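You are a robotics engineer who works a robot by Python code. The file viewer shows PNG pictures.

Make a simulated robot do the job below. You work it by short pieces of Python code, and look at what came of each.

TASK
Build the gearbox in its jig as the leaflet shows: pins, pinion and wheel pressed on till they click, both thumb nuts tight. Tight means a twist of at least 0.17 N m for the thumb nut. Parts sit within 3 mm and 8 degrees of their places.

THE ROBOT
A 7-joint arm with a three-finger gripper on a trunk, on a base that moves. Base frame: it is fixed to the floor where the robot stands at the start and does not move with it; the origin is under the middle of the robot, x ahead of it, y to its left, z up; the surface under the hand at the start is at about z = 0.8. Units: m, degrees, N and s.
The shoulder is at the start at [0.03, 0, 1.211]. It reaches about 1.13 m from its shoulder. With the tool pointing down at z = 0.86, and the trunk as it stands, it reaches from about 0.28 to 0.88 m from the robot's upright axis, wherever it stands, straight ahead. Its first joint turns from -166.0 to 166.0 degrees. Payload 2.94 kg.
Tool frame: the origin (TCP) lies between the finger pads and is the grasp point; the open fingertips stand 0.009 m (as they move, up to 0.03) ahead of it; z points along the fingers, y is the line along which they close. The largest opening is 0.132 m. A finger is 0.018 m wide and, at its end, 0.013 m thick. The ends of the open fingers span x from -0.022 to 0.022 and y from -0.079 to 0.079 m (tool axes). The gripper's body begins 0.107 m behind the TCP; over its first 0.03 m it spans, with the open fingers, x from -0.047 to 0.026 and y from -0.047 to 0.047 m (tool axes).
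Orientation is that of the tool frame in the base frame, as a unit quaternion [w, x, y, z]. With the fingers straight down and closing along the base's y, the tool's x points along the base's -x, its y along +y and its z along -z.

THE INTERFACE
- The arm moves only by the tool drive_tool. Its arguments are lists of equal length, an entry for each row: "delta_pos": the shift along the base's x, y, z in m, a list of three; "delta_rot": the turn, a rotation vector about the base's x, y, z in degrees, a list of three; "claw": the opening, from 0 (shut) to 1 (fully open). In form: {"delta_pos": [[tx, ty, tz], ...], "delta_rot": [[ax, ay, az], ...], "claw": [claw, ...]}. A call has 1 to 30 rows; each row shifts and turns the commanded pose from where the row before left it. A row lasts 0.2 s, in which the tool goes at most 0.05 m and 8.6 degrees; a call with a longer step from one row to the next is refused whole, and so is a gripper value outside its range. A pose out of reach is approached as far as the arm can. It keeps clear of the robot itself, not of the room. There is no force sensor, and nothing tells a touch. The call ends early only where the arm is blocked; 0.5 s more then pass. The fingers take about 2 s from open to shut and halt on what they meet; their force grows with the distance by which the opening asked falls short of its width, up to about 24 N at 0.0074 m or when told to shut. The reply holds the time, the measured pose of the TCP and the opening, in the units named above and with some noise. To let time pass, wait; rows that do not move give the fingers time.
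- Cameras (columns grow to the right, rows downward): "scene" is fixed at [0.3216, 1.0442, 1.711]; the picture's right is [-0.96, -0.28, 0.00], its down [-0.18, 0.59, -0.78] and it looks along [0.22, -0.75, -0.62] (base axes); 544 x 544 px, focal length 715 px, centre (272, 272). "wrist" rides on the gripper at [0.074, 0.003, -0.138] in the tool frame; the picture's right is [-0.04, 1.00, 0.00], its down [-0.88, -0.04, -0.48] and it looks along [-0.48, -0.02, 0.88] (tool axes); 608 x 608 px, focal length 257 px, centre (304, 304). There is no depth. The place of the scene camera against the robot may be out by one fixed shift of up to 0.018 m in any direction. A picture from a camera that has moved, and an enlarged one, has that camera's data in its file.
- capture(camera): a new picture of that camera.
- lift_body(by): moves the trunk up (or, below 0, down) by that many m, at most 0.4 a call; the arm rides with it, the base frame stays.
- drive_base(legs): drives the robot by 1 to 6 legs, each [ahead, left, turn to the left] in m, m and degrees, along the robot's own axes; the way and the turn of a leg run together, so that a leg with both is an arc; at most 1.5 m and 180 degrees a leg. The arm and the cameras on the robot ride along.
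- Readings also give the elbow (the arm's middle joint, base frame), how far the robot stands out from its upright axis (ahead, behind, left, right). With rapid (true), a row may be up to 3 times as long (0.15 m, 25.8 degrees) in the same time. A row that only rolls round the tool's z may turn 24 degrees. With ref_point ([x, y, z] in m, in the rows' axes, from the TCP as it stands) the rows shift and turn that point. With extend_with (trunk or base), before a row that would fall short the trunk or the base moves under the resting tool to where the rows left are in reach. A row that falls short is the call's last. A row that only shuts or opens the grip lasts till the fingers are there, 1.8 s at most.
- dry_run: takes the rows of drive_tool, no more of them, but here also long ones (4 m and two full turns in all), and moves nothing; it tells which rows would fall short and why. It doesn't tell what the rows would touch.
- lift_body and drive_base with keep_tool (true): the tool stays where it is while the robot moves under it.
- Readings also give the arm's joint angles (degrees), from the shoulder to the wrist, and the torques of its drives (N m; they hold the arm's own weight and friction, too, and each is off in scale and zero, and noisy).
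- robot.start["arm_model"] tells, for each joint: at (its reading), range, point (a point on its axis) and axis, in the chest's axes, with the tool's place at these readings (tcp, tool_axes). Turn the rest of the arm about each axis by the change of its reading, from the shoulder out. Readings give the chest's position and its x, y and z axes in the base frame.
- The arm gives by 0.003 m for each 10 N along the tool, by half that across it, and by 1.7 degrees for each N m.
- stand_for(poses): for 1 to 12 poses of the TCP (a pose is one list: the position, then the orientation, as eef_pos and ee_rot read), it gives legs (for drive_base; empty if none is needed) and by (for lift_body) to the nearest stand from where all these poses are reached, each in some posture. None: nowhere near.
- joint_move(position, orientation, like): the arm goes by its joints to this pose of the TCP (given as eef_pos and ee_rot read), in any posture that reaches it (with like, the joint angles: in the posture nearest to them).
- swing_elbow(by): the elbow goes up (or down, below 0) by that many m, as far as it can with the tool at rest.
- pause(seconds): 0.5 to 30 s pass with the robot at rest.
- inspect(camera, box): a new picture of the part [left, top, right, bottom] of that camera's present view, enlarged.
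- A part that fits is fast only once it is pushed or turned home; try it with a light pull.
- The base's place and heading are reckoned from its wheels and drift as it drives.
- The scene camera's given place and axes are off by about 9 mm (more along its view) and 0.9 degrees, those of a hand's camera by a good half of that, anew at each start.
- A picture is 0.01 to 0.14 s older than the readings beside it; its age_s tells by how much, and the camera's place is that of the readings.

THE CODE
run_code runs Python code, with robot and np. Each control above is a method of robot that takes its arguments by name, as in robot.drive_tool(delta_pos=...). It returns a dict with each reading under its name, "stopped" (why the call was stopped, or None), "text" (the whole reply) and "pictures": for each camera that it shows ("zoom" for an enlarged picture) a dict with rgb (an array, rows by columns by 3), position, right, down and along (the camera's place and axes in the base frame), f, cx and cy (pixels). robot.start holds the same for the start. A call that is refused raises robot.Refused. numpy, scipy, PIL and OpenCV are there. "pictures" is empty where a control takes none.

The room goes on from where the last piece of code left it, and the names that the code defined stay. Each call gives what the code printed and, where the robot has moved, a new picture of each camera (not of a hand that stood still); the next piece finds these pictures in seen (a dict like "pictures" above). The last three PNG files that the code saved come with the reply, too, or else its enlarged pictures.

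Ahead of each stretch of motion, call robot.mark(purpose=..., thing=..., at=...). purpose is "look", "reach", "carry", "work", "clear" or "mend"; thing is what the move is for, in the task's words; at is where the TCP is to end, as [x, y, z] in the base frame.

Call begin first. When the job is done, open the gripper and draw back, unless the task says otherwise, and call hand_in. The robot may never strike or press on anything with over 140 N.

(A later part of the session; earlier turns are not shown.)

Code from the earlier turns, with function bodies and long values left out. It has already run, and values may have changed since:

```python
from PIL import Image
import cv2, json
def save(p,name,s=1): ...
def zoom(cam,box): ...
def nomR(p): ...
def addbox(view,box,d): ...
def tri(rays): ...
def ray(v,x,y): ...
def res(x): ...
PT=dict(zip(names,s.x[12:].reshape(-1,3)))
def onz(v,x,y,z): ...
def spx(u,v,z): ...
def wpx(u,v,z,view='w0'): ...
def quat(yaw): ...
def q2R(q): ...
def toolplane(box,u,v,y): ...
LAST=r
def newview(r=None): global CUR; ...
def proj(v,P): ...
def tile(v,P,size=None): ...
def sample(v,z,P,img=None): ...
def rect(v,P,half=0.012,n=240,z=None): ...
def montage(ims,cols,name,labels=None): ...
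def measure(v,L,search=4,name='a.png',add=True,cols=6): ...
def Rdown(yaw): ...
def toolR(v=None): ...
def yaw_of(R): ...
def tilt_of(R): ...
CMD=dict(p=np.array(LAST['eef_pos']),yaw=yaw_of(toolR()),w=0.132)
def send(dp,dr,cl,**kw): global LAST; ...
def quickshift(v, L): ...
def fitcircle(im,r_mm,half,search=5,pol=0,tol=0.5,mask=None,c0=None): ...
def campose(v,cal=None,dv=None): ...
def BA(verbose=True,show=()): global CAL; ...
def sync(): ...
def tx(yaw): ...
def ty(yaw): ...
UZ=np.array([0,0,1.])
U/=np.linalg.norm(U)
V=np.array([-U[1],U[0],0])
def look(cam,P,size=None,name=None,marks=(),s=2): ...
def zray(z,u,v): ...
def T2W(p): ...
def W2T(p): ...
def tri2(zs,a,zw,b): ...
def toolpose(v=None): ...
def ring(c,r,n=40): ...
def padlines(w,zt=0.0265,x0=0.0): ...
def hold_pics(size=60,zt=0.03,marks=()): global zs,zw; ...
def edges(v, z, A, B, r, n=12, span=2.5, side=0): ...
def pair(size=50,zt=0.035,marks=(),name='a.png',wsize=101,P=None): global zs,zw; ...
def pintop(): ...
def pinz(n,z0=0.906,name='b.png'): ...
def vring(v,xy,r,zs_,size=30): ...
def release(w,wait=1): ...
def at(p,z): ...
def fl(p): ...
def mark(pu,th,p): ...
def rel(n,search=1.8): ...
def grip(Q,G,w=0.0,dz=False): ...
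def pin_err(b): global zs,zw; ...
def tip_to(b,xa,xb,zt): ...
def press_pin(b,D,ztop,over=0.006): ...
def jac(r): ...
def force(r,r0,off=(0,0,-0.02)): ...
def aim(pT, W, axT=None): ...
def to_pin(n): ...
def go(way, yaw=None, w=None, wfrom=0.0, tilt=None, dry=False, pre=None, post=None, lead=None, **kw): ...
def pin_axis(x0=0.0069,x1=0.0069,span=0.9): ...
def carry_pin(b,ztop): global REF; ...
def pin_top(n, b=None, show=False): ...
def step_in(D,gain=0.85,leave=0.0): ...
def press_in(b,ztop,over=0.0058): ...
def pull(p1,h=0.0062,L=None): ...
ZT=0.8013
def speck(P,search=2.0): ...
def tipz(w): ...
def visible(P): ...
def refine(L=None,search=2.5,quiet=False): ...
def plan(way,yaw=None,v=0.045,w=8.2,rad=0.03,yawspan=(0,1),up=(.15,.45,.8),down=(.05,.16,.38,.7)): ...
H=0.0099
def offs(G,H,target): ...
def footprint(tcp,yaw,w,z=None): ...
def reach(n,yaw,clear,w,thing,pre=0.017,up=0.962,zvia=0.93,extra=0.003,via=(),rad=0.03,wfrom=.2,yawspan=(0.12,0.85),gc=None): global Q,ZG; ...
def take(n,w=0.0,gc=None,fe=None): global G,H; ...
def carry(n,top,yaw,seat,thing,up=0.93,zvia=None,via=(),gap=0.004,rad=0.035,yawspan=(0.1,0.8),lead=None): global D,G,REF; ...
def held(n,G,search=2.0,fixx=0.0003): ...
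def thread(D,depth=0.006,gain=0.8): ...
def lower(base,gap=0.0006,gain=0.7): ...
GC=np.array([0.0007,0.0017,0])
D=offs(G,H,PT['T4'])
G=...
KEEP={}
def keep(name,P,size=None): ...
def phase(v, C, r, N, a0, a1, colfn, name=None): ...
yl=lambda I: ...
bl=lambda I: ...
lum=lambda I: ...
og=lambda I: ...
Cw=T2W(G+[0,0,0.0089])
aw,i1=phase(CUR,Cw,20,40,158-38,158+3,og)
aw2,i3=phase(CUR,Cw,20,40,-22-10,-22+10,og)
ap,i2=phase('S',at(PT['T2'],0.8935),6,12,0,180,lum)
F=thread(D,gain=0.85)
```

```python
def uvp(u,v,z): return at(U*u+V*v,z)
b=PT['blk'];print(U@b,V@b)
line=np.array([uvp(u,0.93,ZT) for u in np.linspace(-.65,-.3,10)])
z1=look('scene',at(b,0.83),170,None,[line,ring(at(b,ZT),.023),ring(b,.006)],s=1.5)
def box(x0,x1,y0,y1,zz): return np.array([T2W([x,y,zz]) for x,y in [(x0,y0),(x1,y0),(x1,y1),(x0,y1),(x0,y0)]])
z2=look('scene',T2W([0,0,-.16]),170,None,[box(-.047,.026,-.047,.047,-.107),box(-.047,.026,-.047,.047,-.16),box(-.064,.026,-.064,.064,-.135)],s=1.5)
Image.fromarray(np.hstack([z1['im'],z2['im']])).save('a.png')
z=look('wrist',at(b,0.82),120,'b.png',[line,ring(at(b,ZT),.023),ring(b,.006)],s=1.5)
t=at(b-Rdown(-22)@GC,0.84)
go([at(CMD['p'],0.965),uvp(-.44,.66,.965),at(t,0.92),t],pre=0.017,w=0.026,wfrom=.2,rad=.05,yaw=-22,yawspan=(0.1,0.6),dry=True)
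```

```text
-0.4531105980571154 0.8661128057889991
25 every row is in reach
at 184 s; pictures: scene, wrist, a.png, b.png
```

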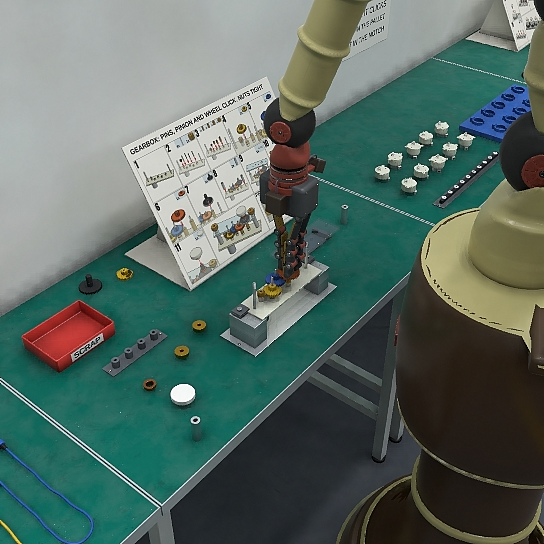

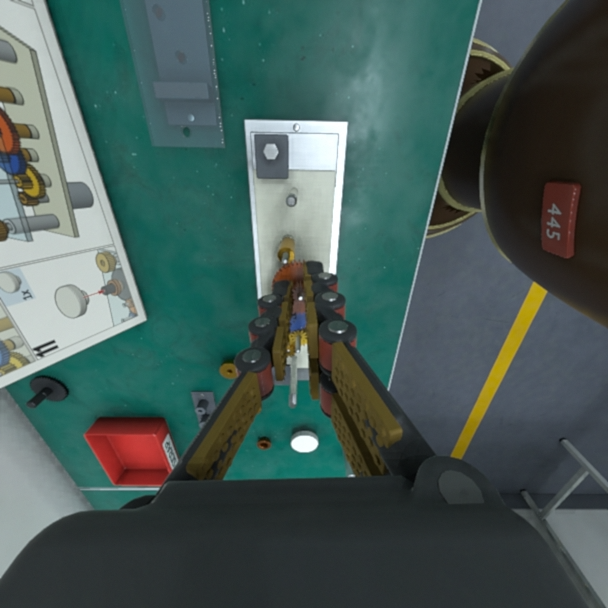

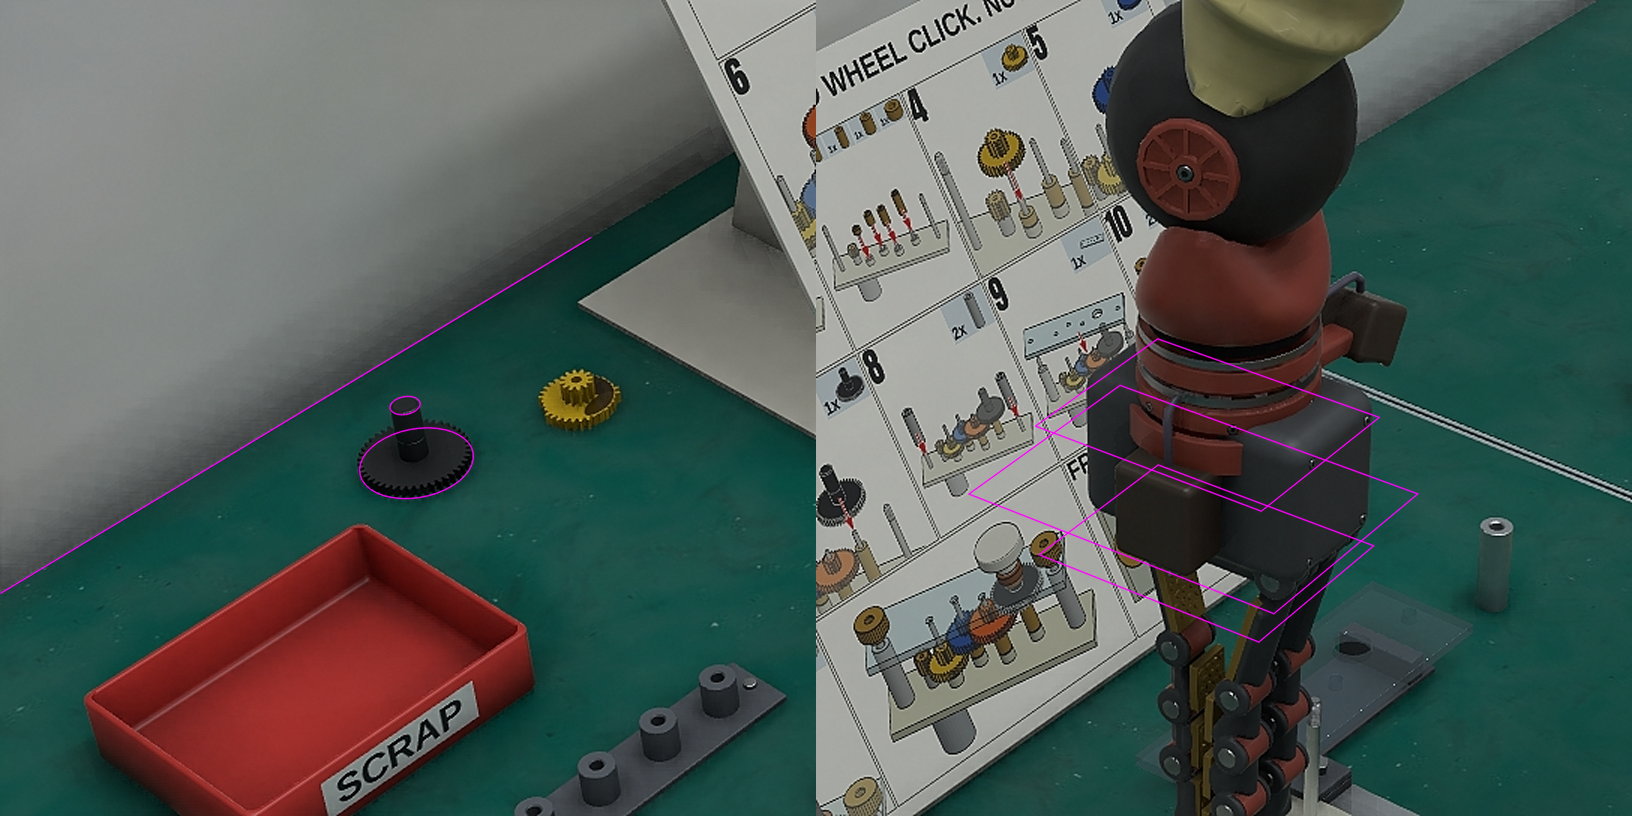

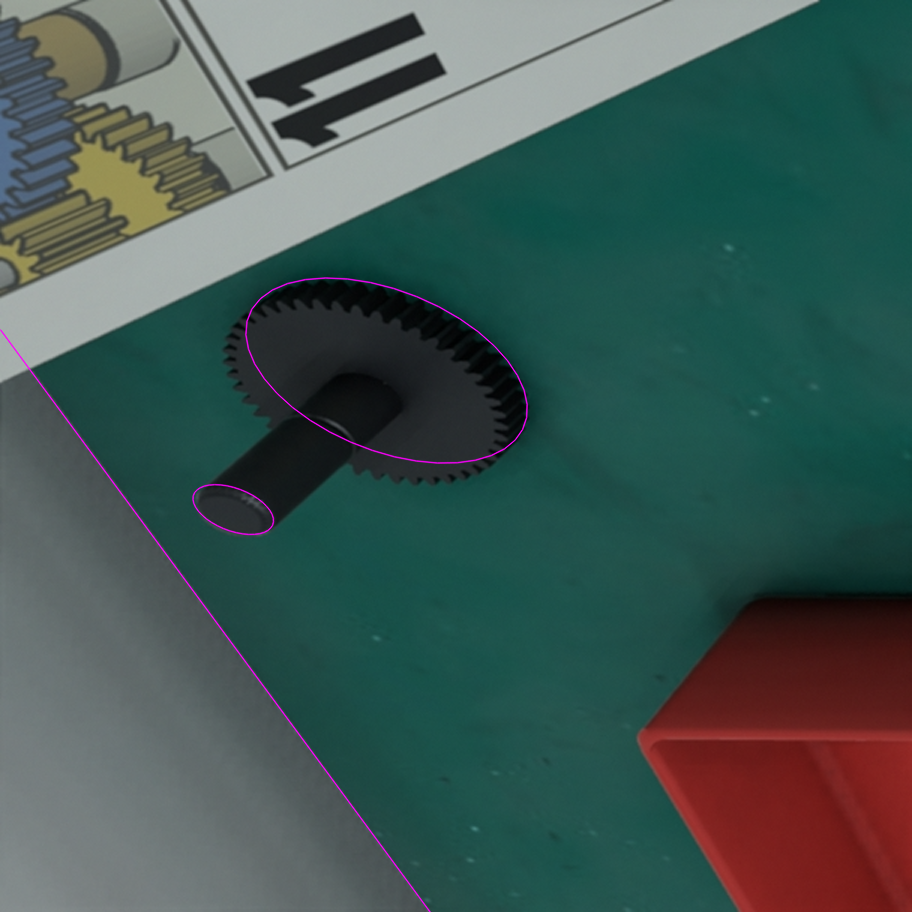

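```python
z1=look('scene',T2W([0.07,0,-.15]),70,None,[box(.06,.10,-.02,.02,-.135),box(.06,.10,-.02,.02,-.17)],s=1.5)
# leaflet's top corner from the scene ray, taken at the u of its lower corner, and from the wrist picture of its side edge
p,d=ray('S',(122.5-272)/715,(148-272)/715);s=(-0.333-U@p)/(U@d);C=p+s*d;print('top corner',C,V@C)
edge=np.linspace(at([0.7785,0.040,0],ZT+.003),C,10)
z2=look('wrist',edge[3],260,None,[edge,edge+U*-0.02],s=816/608)
Image.fromarray(np.hstack([z1['im'],z2['im']])).save('a.png')
t=at(b-Rdown(67.65)@GC,0.845)
go([at(CMD['p'],0.965),uvp(-.48,.66,.965),at(t,0.92)-.02*U,t],pre=0.017,w=0.026,wfrom=.2,rad=.05,yaw=67.65,yawspan=(0.1,0.6),dry=True)
```

```text
top corner [ 0.9201 -0.0183  1.0624] 0.8579535067479949
20 every row is in reach
at 184 s; pictures: scene, wrist, a.png
```

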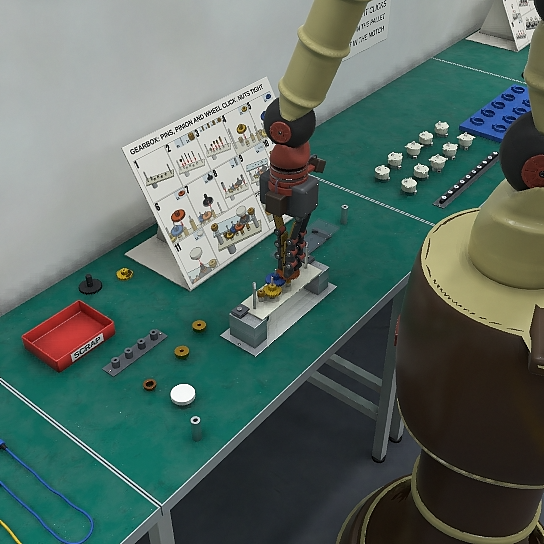

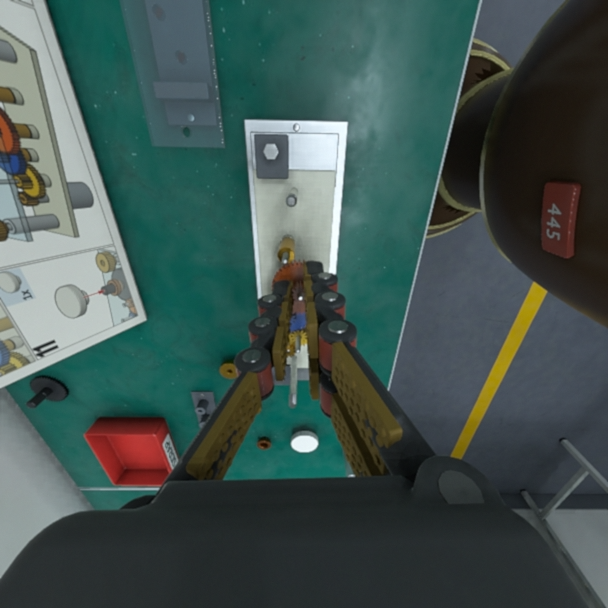

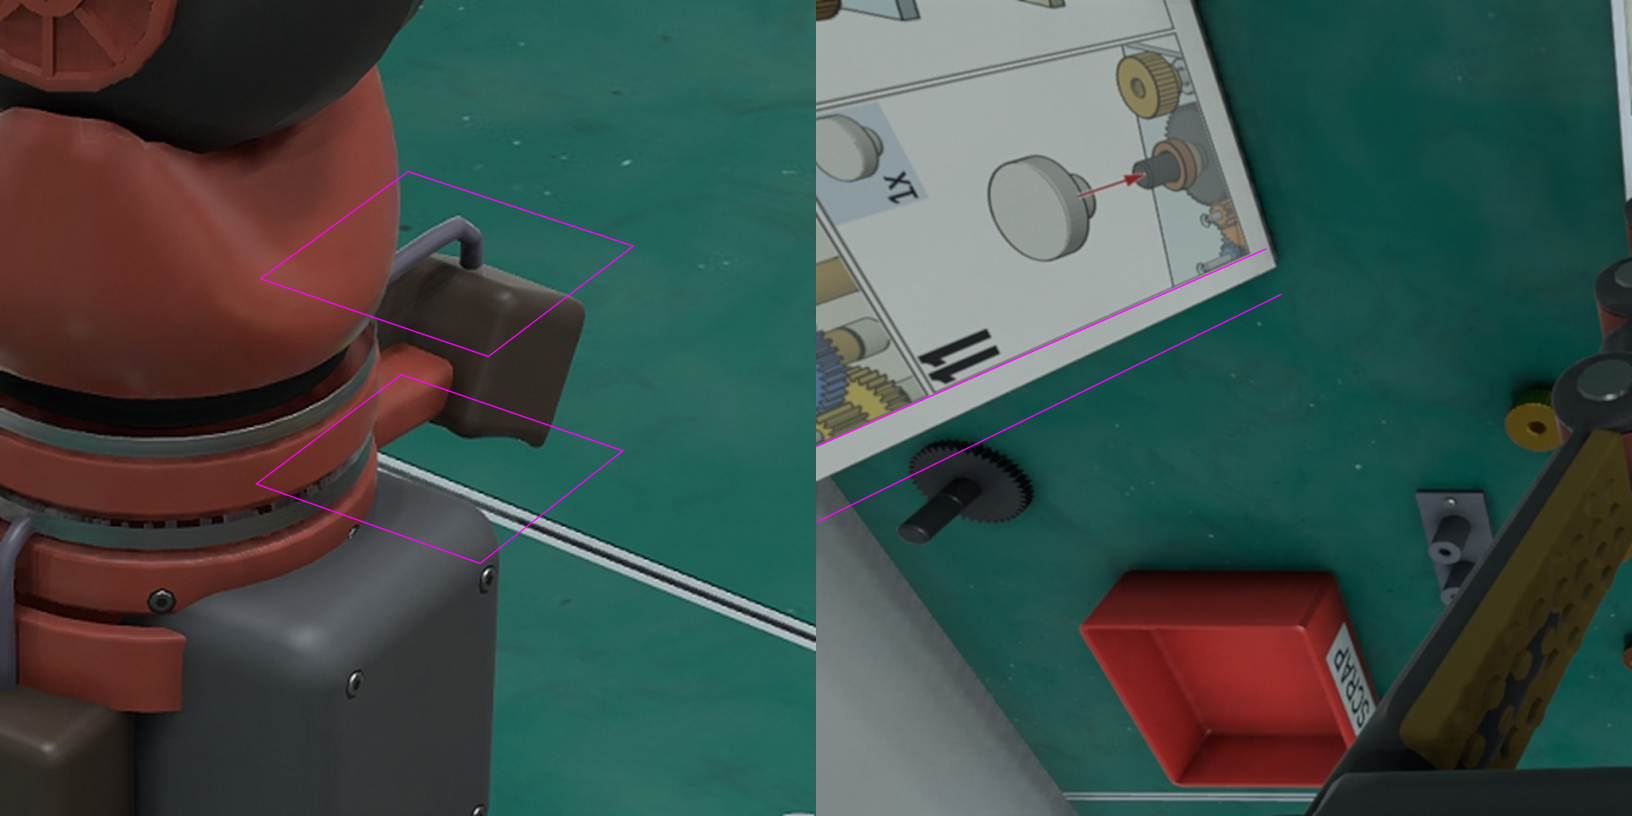

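```python
keep('SB',PT['SB'],101)
n='blk';yaw=67.65;w=0.026
ZG=ZT+0.012+tipz(w);t=at(PT[n]-Rdown(yaw)@GC,ZG+0.005)
mark('reach','black gear',at(t,ZG))
go([at(CMD['p'],0.968),uvp(-.485,.67,.96),at(t,0.905)-.022*U,t],pre=0.017,w=w,wfrom=.2,rad=.045,yaw=yaw,yawspan=(0.15,0.6))
refine();Q=rel(n,3.0);print(n,'in tool',(W2T(Q)*1e3).round(2));pair(zt=.022,marks=[Q])
z=look('scene',at(PT['B3'],0.885),70,'b.png',[],s=1.5)
```

```text
w94 t=189.4 pos [0.9758 0.0873 0.8469] err [ 0.6 -2.4  1.6] yaw 67.82 (+0.17) tilt [ 0.02 -0.03] w 25.8 tq [-0.76, -40.95, -26.41, -10.31, -0.04, -0.28, -0.14] 
 refined 20/22 [0.9772 0.0895 0.8462] -cmd [ 2.01 -0.23  0.9 ] yaw 67.89 [ 0.06 -0.01]
blk in tool [ 0.97  3.85 14.77]
at 189 s; pictures: scene, wrist, a.png, b.png
```

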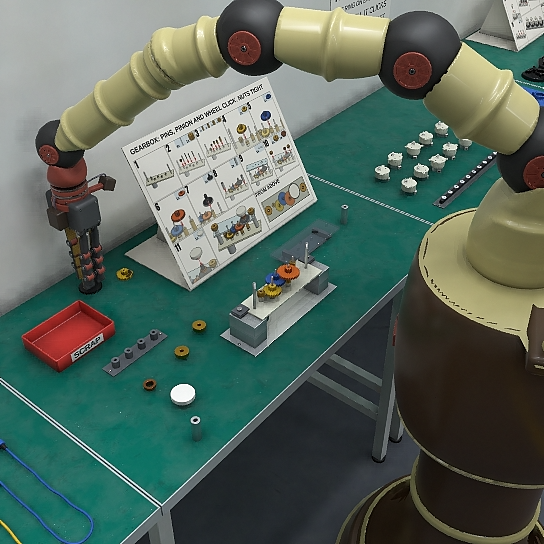

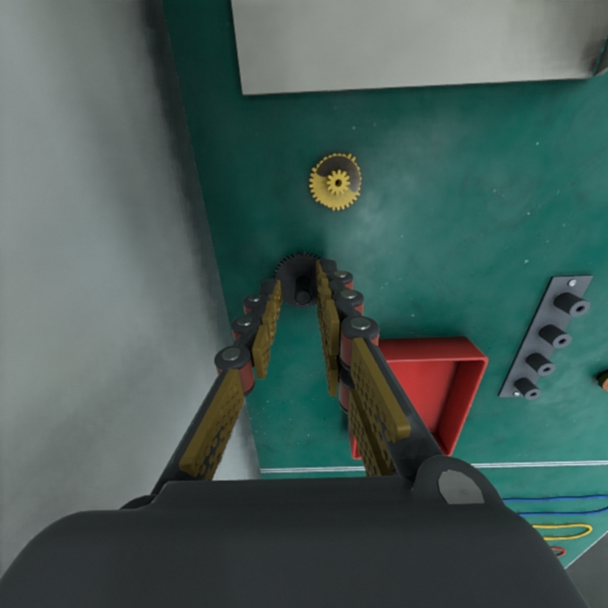

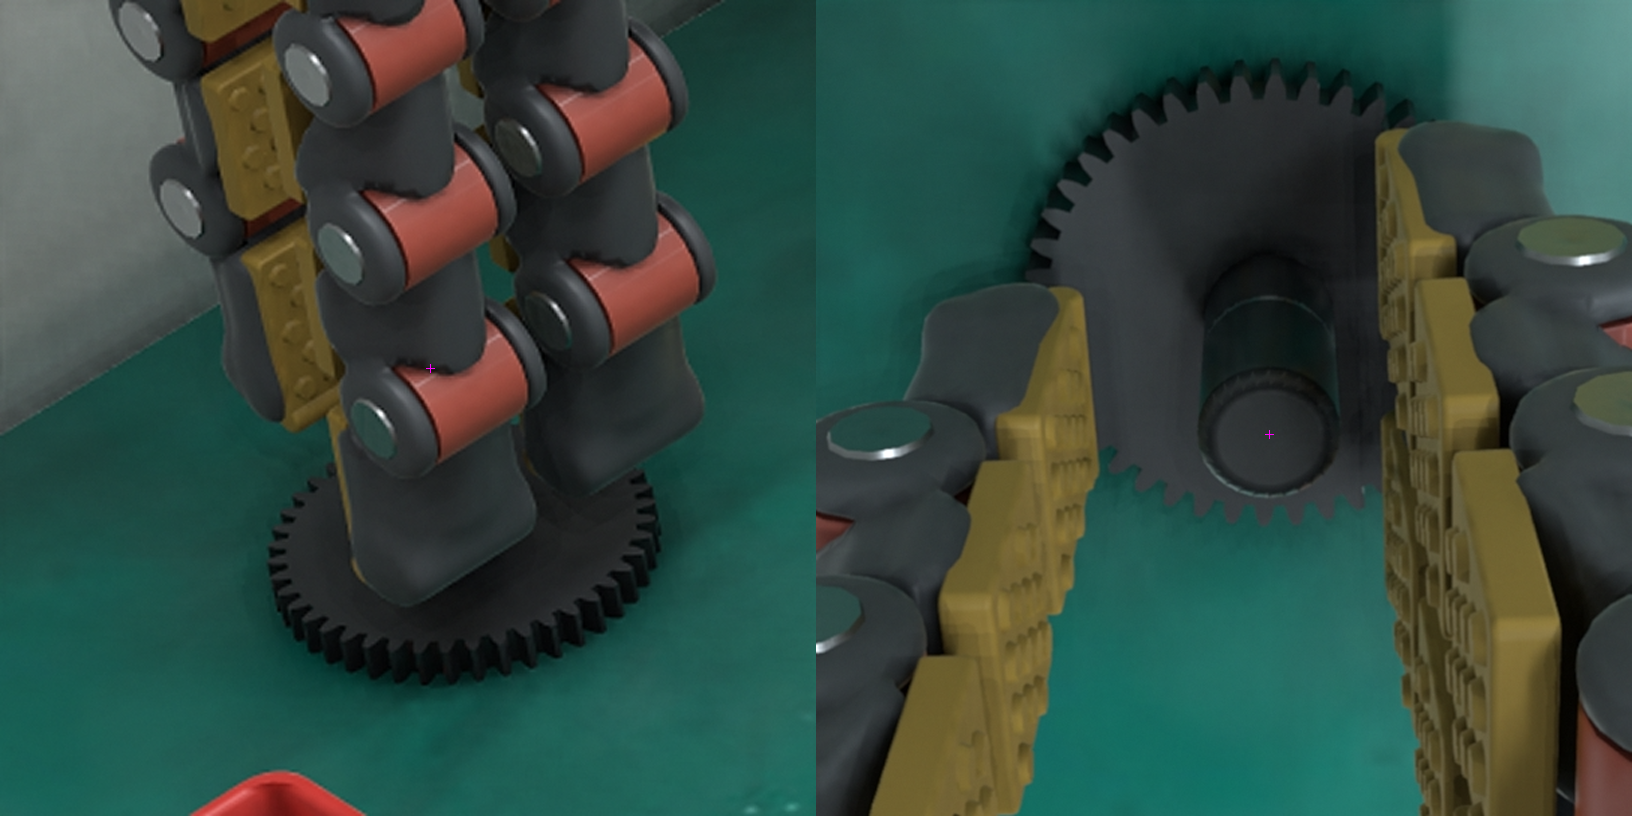

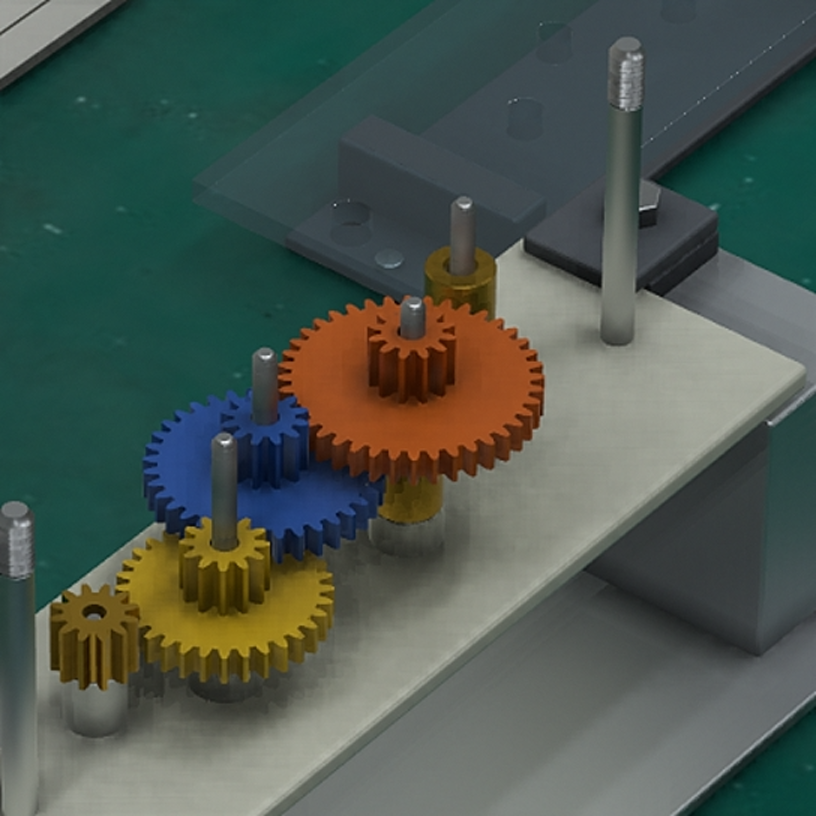

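```python
take('blk')
gn=lambda I:I[...,0]-I[...,1]
Cw=T2W(G+[0,0,0.025]);aw,i1=phase(CUR,Cw,22,44,247.65-45,247.65+3,gn)
aw2,i3=phase(CUR,Cw,22,44,67.65-10,67.65+10,gn)
ap,i2=phase('S',at(PT['T3'],0.9005),6,12,10,170,lum)
montage([i1,i3,i2],3,'a.png')
```

```text
corr [-2.0984  0.5627 -5.9006]
w95 t=190.9 pos [0.9739 0.0895 0.8401] err [ 0.8 -0.8  0.7] yaw 67.87 (+0.22) tilt [-0.13  0.1 ] w 10.1 tq [-1.05, -40.51, -26.5, -10.49, -0.08, -0.21, -0.13] 
 refined 19/21 [0.9752 0.0905 0.8398] -cmd [2.1  0.19 0.41] yaw 67.89 [0.01 0.03]
blk in tool [0.8  1.22 8.06] r 5.63 f 0.54
phase 3.6 strength 0.45
phase -2.4 strength 0.69
phase -0.3 strength 0.66
at 191 s; pictures: scene, wrist, c.png, a.png
```

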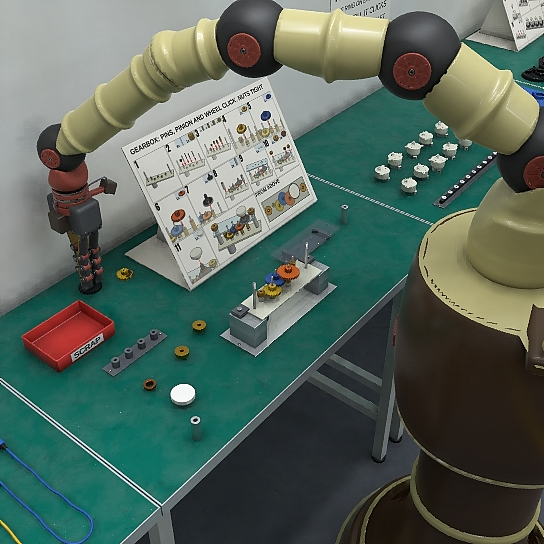

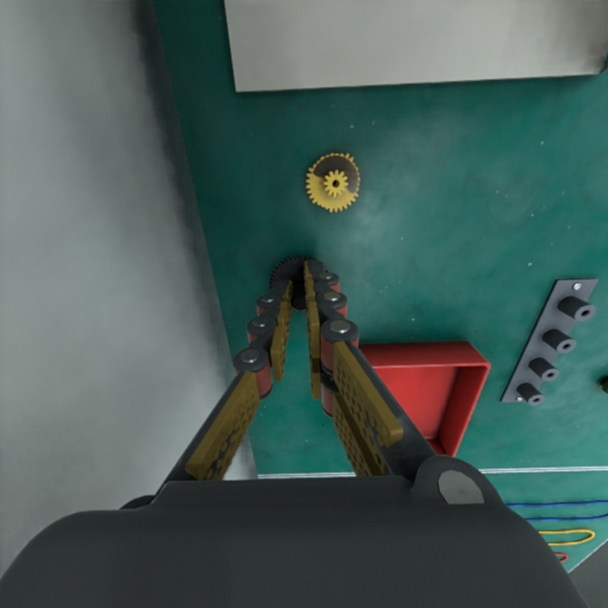

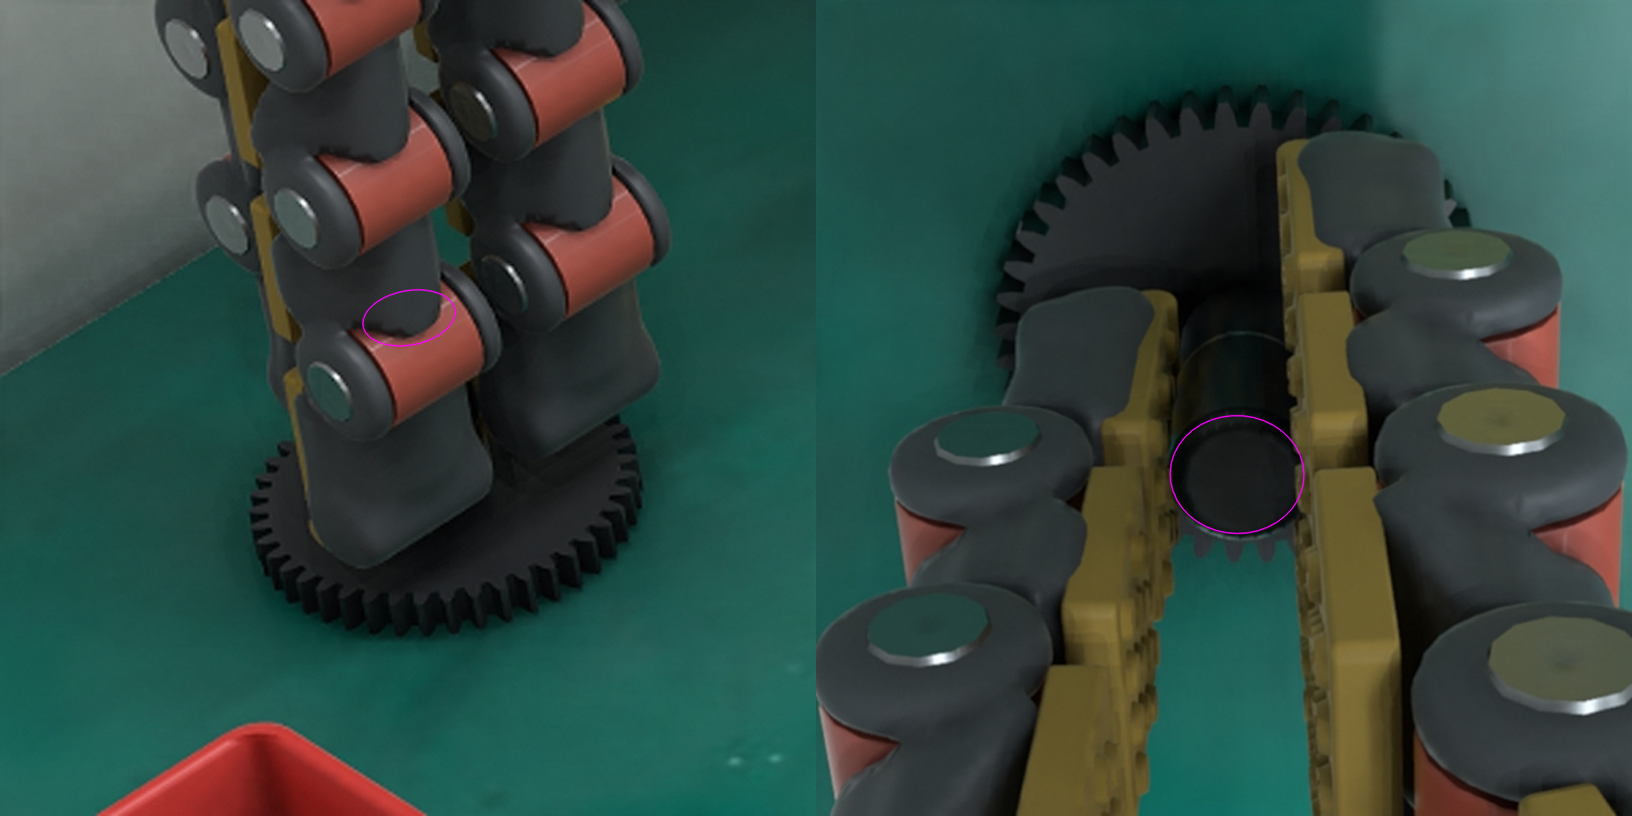

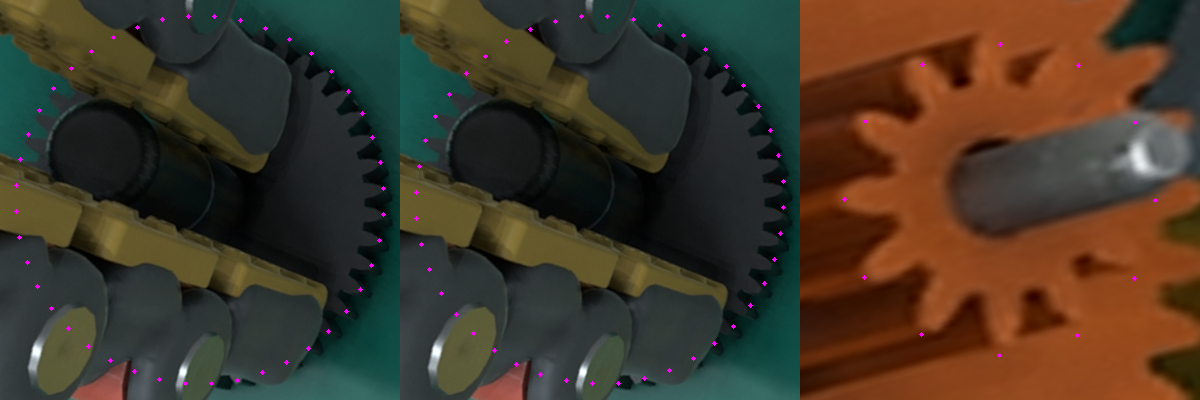

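```python
G=np.array([0.0008,0.0016,0.0084]);yaw=64.5
t=PT['T4']+0.004*UZ-Rdown(yaw)@(G+[0,0,H]);mark('carry','black gear',at(t,0.8935+G[2]+H))
go([at(CMD['p'],0.86),at(CMD['p'],0.91)-.022*U-.005*V,uvp(-.48,.68,.97),at(t,0.978),t],rad=.035,yaw=yaw,yawspan=(0.45,0.85));refine();REF=LAST
D=offs(G,H,PT['T4'])
pair(45,zt=.03,marks=[ring(T2W(G),.0054),ring(T2W(G+[0,0,.025]),.023),ring(T2W(G+[0,0,.030]),.023),ring(PT['T4'],.001)])
```

```text
w96 t=195.4 pos [0.5846 0.0096 0.9498] err [ 0.2 -2.5  1.2] yaw 64.34 (-0.16) tilt [0.22 0.2 ] w 10.1 tq [-1.28, -16.8, -18.92, -6.28, -0.05, -0.28, -0.08] 
 refined 19/20 [0.5854 0.0113 0.9504] -cmd [ 0.95 -0.83  1.76] yaw 64.31 [0.14 0.2 ]
to target [-0.92  0.8  -5.77]
at 195 s; pictures: scene, wrist, a.png
```

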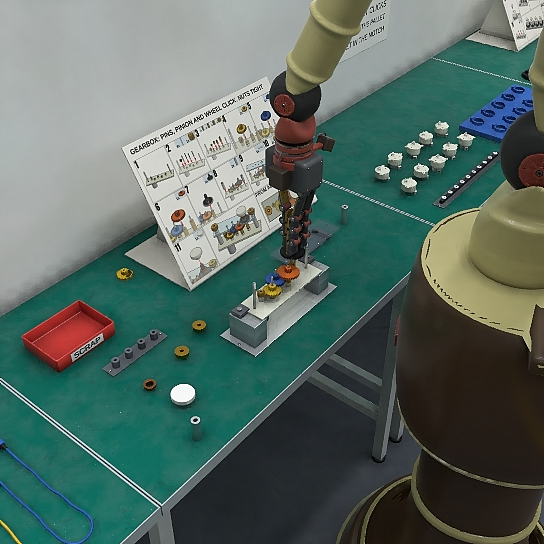

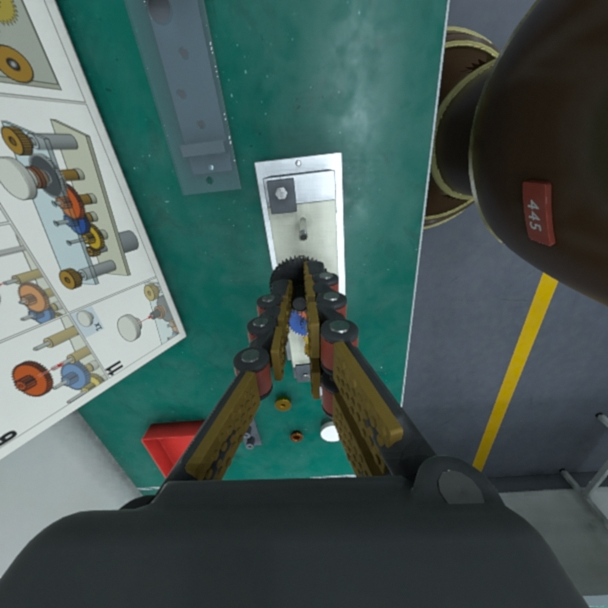

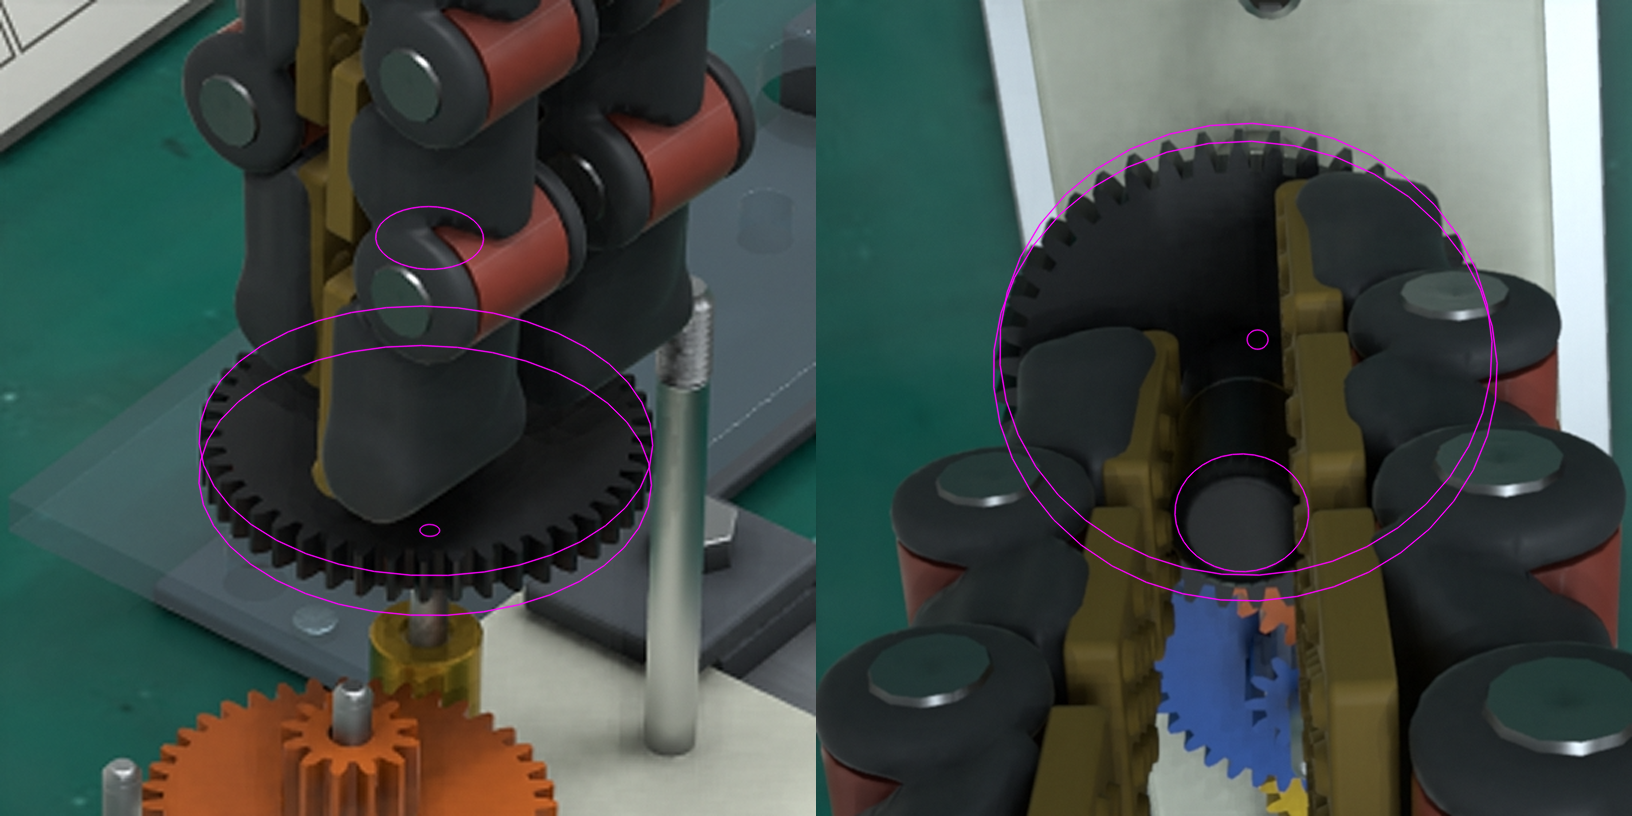

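```python
keep('SB',PT['SB'],101);keep('cov',[0.575,-0.135,0.815],200)
G=np.array([0.0010,0.0016,0.0071]);D=offs(G,H,PT['T4'])
F=thread(D,depth=0.005,gain=0.85);offs(G,H,PT['T4'])
if abs(F[2])<2.5 and np.hypot(F[0],F[1])<2.5: lower(at(PT['T4'],0.8935),gap=0.0)
pair(50,zt=.03)
```

```text
to target [-0.83  0.99 -7.07]
w97 t=196.7 pos [0.5844 0.0111 0.938 ] err [ 0.7 -1.8  1.5] yaw 64.31 (-0.19) tilt [0.17 0.09] w 10.1 tq [-1.54, -18.21, -18.87, -5.43, -0.06, -0.18, -0.11] 
 refined 18/19 [0.5849 0.0118 0.9376] -cmd [ 1.21 -1.09  1.06] yaw 64.31 [0.16 0.17]
F [ 0.8 -0.4 -1.4]
to target [-0.39  0.41  5.71]
w98 t=197.7 pos [0.5827 0.0106 0.9306] err [-0.7 -2.6  1. ] yaw 64.35 (-0.15) tilt [0.12 0.2 ] w 10.1 tq [-1.89, -17.48, -19.4, -6.09, -0.1, -0.2, -0.12] 
 refined 18/20 [0.5846 0.012  0.9309] -cmd [ 1.16 -1.17  1.28] yaw 64.29 [0.14 0.23]
F [ 0.3 -0.7 -1.6]
to target [-0.06  0.2  -0.23]
at 198 s; pictures: scene, wrist, a.png
```

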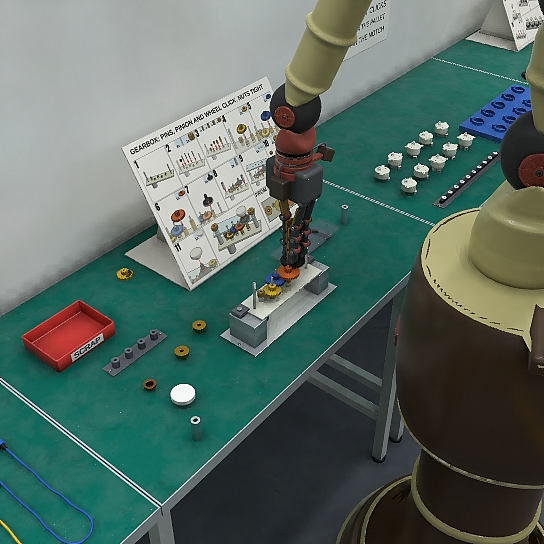

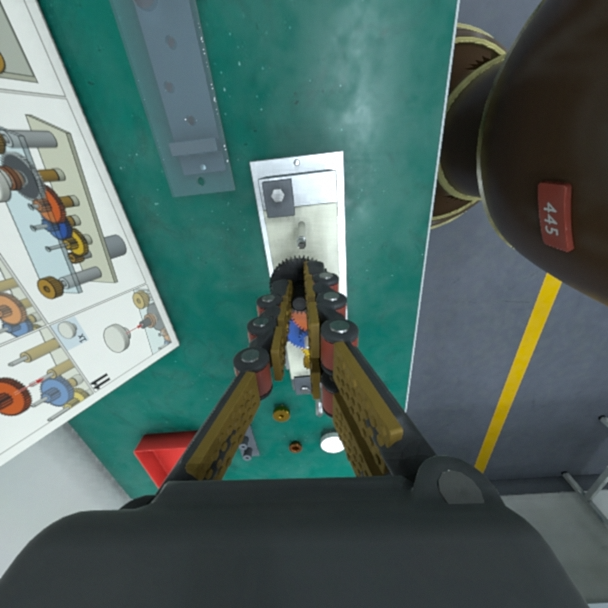

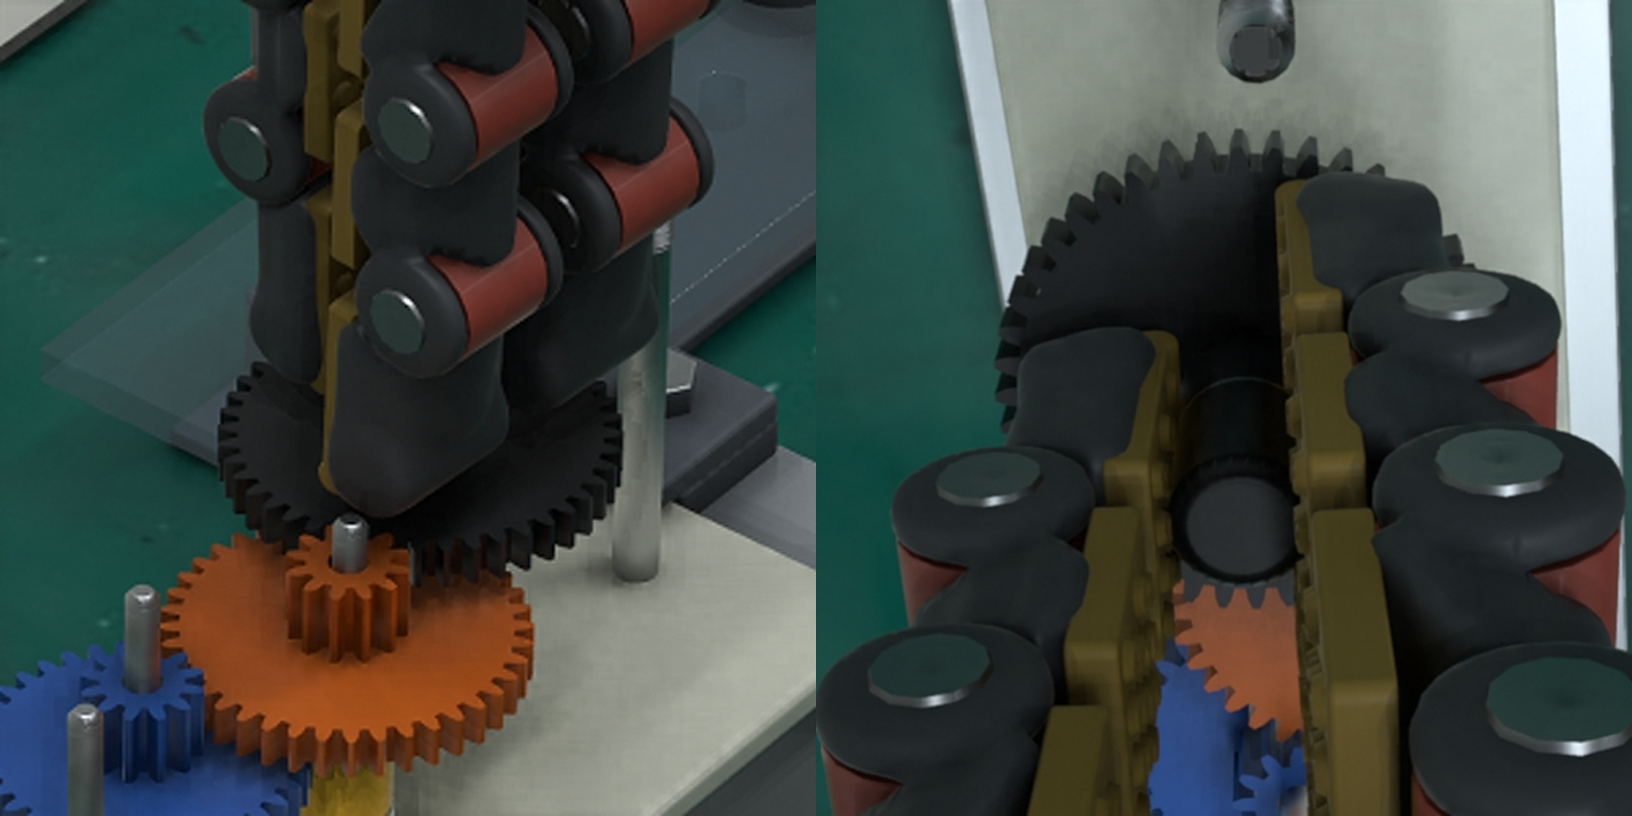

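```python
keep('SB',PT['SB'],101)
ims=[];lab=[];RAYS={'SA':[],'SB':[]}
for (v,n),z in KEEP.items():
    if n in('SA','SB') and z is not None:
        im=rect(v,PT[n],.006,200,z).copy();f=fitcircle(im,2.0,.006,2.0,0,tol=.3)
        if f is None: continue
        Qq=PT[n]+[f['dx'],f['dy'],0];RAYS[n].append((v,ray(v,*proj(v,Qq))))
        cv2.circle(im,(int(f['c'][0]*16),int(f['c'][1]*16)),int(f['c'][2]*16),(255,0,0),1,cv2.LINE_AA,4)
        ims.append(im);lab.append(v+n);print(v,n,Qq,'r %.2f'%f['r'],f['frac'])
n='SA';im=rect('S',PT[n],.006,200).copy();f=fitcircle(im,2.0,.006,2.0,0,tol=.3);Qq=PT[n]+[f['dx'],f['dy'],0];print('S',Qq,f['r']);RAYS[n].append(('S',ray('S',*proj('S',Qq))))
cv2.circle(im,(int(f['c'][0]*16),int(f['c'][1]*16)),int(f['c'][2]*16),(255,0,0),1,cv2.LINE_AA,4);ims.append(im);lab.append('S SA')
montage(ims,6,'a.png',lab)
for n in RAYS: print(n,tri([r for v,r in RAYS[n]]))
```

```text
w71 SB [ 0.5644 -0.0196  0.9179] r 2.00 0.9888888888888889
w73 SB [ 0.5643 -0.0197  0.9179] r 2.01 0.9777777777777777
w76 SB [ 0.5641 -0.0199  0.9179] r 2.01 1.0
w78 SB [ 0.5641 -0.0199  0.9179] r 2.00 1.0
w86 SA [0.6222 0.1209 0.9179] r 2.02 1.0
w88 SA [0.6222 0.1209 0.9179] r 2.01 1.0
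w93 SB [ 0.5642 -0.0197  0.9179] r 1.99 1.0
w96 SB [ 0.5634 -0.0193  0.9179] r 2.05 0.5444444444444444
w98 SB [ 0.5644 -0.0192  0.9179] r 2.14 0.7
S [0.6225 0.1202 0.9179] 1.9893019123973716
SA [0.6222 0.121  0.9186]
SB [ 0.564  -0.0197  0.919 ]
at 198 s; pictures: a.png
```

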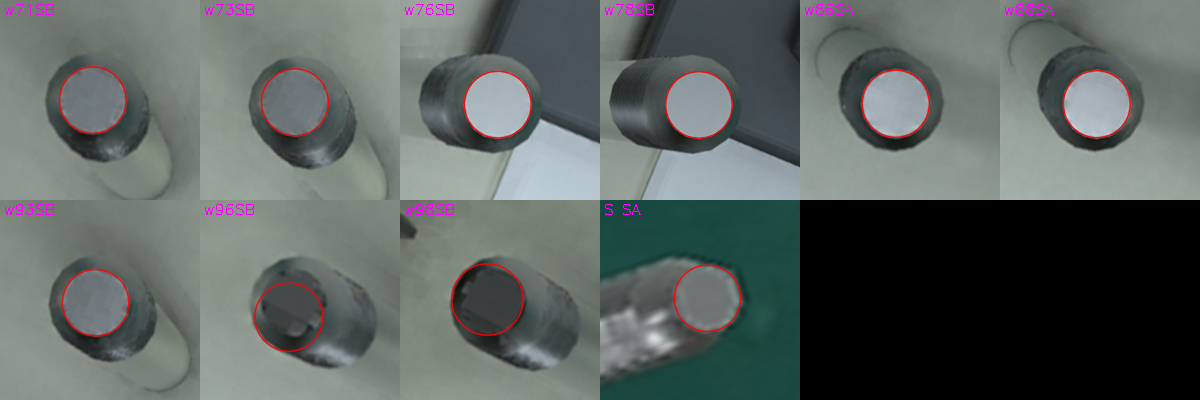

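```python
PT['SA']=np.array([0.6222,0.1210,0.9187]);PT['SB']=np.array([0.5642,-0.0197,0.9187])
reach('sl2',84.5,0.0344,0.028,'sleeve',pre=0.019,up=0.972,zvia=0.925,extra=0.004,gc=np.array([0.0008,0.0014,0]))
z=look('scene',at(PT['B3'],0.89),70,'b.png',[],s=1.5)
```

```text
w99 t=202.5 pos [ 0.5428 -0.2777  0.868 ] err [-0.1 -2.6  1.2] yaw 84.58 (+0.08) tilt [-0.06 -0.01] w 28.1 tq [-1.49, -25.34, -20.55, -5.39, -0.14, -0.31, -0.12] 
 refined 11/12 [ 0.5431 -0.2757  0.8676] -cmd [ 0.17 -0.61  0.85] yaw 84.51 [0.01 0.  ]
sl2 in tool [-0.03  1.63 23.76]
at 203 s; pictures: scene, wrist, a.png, b.png
```

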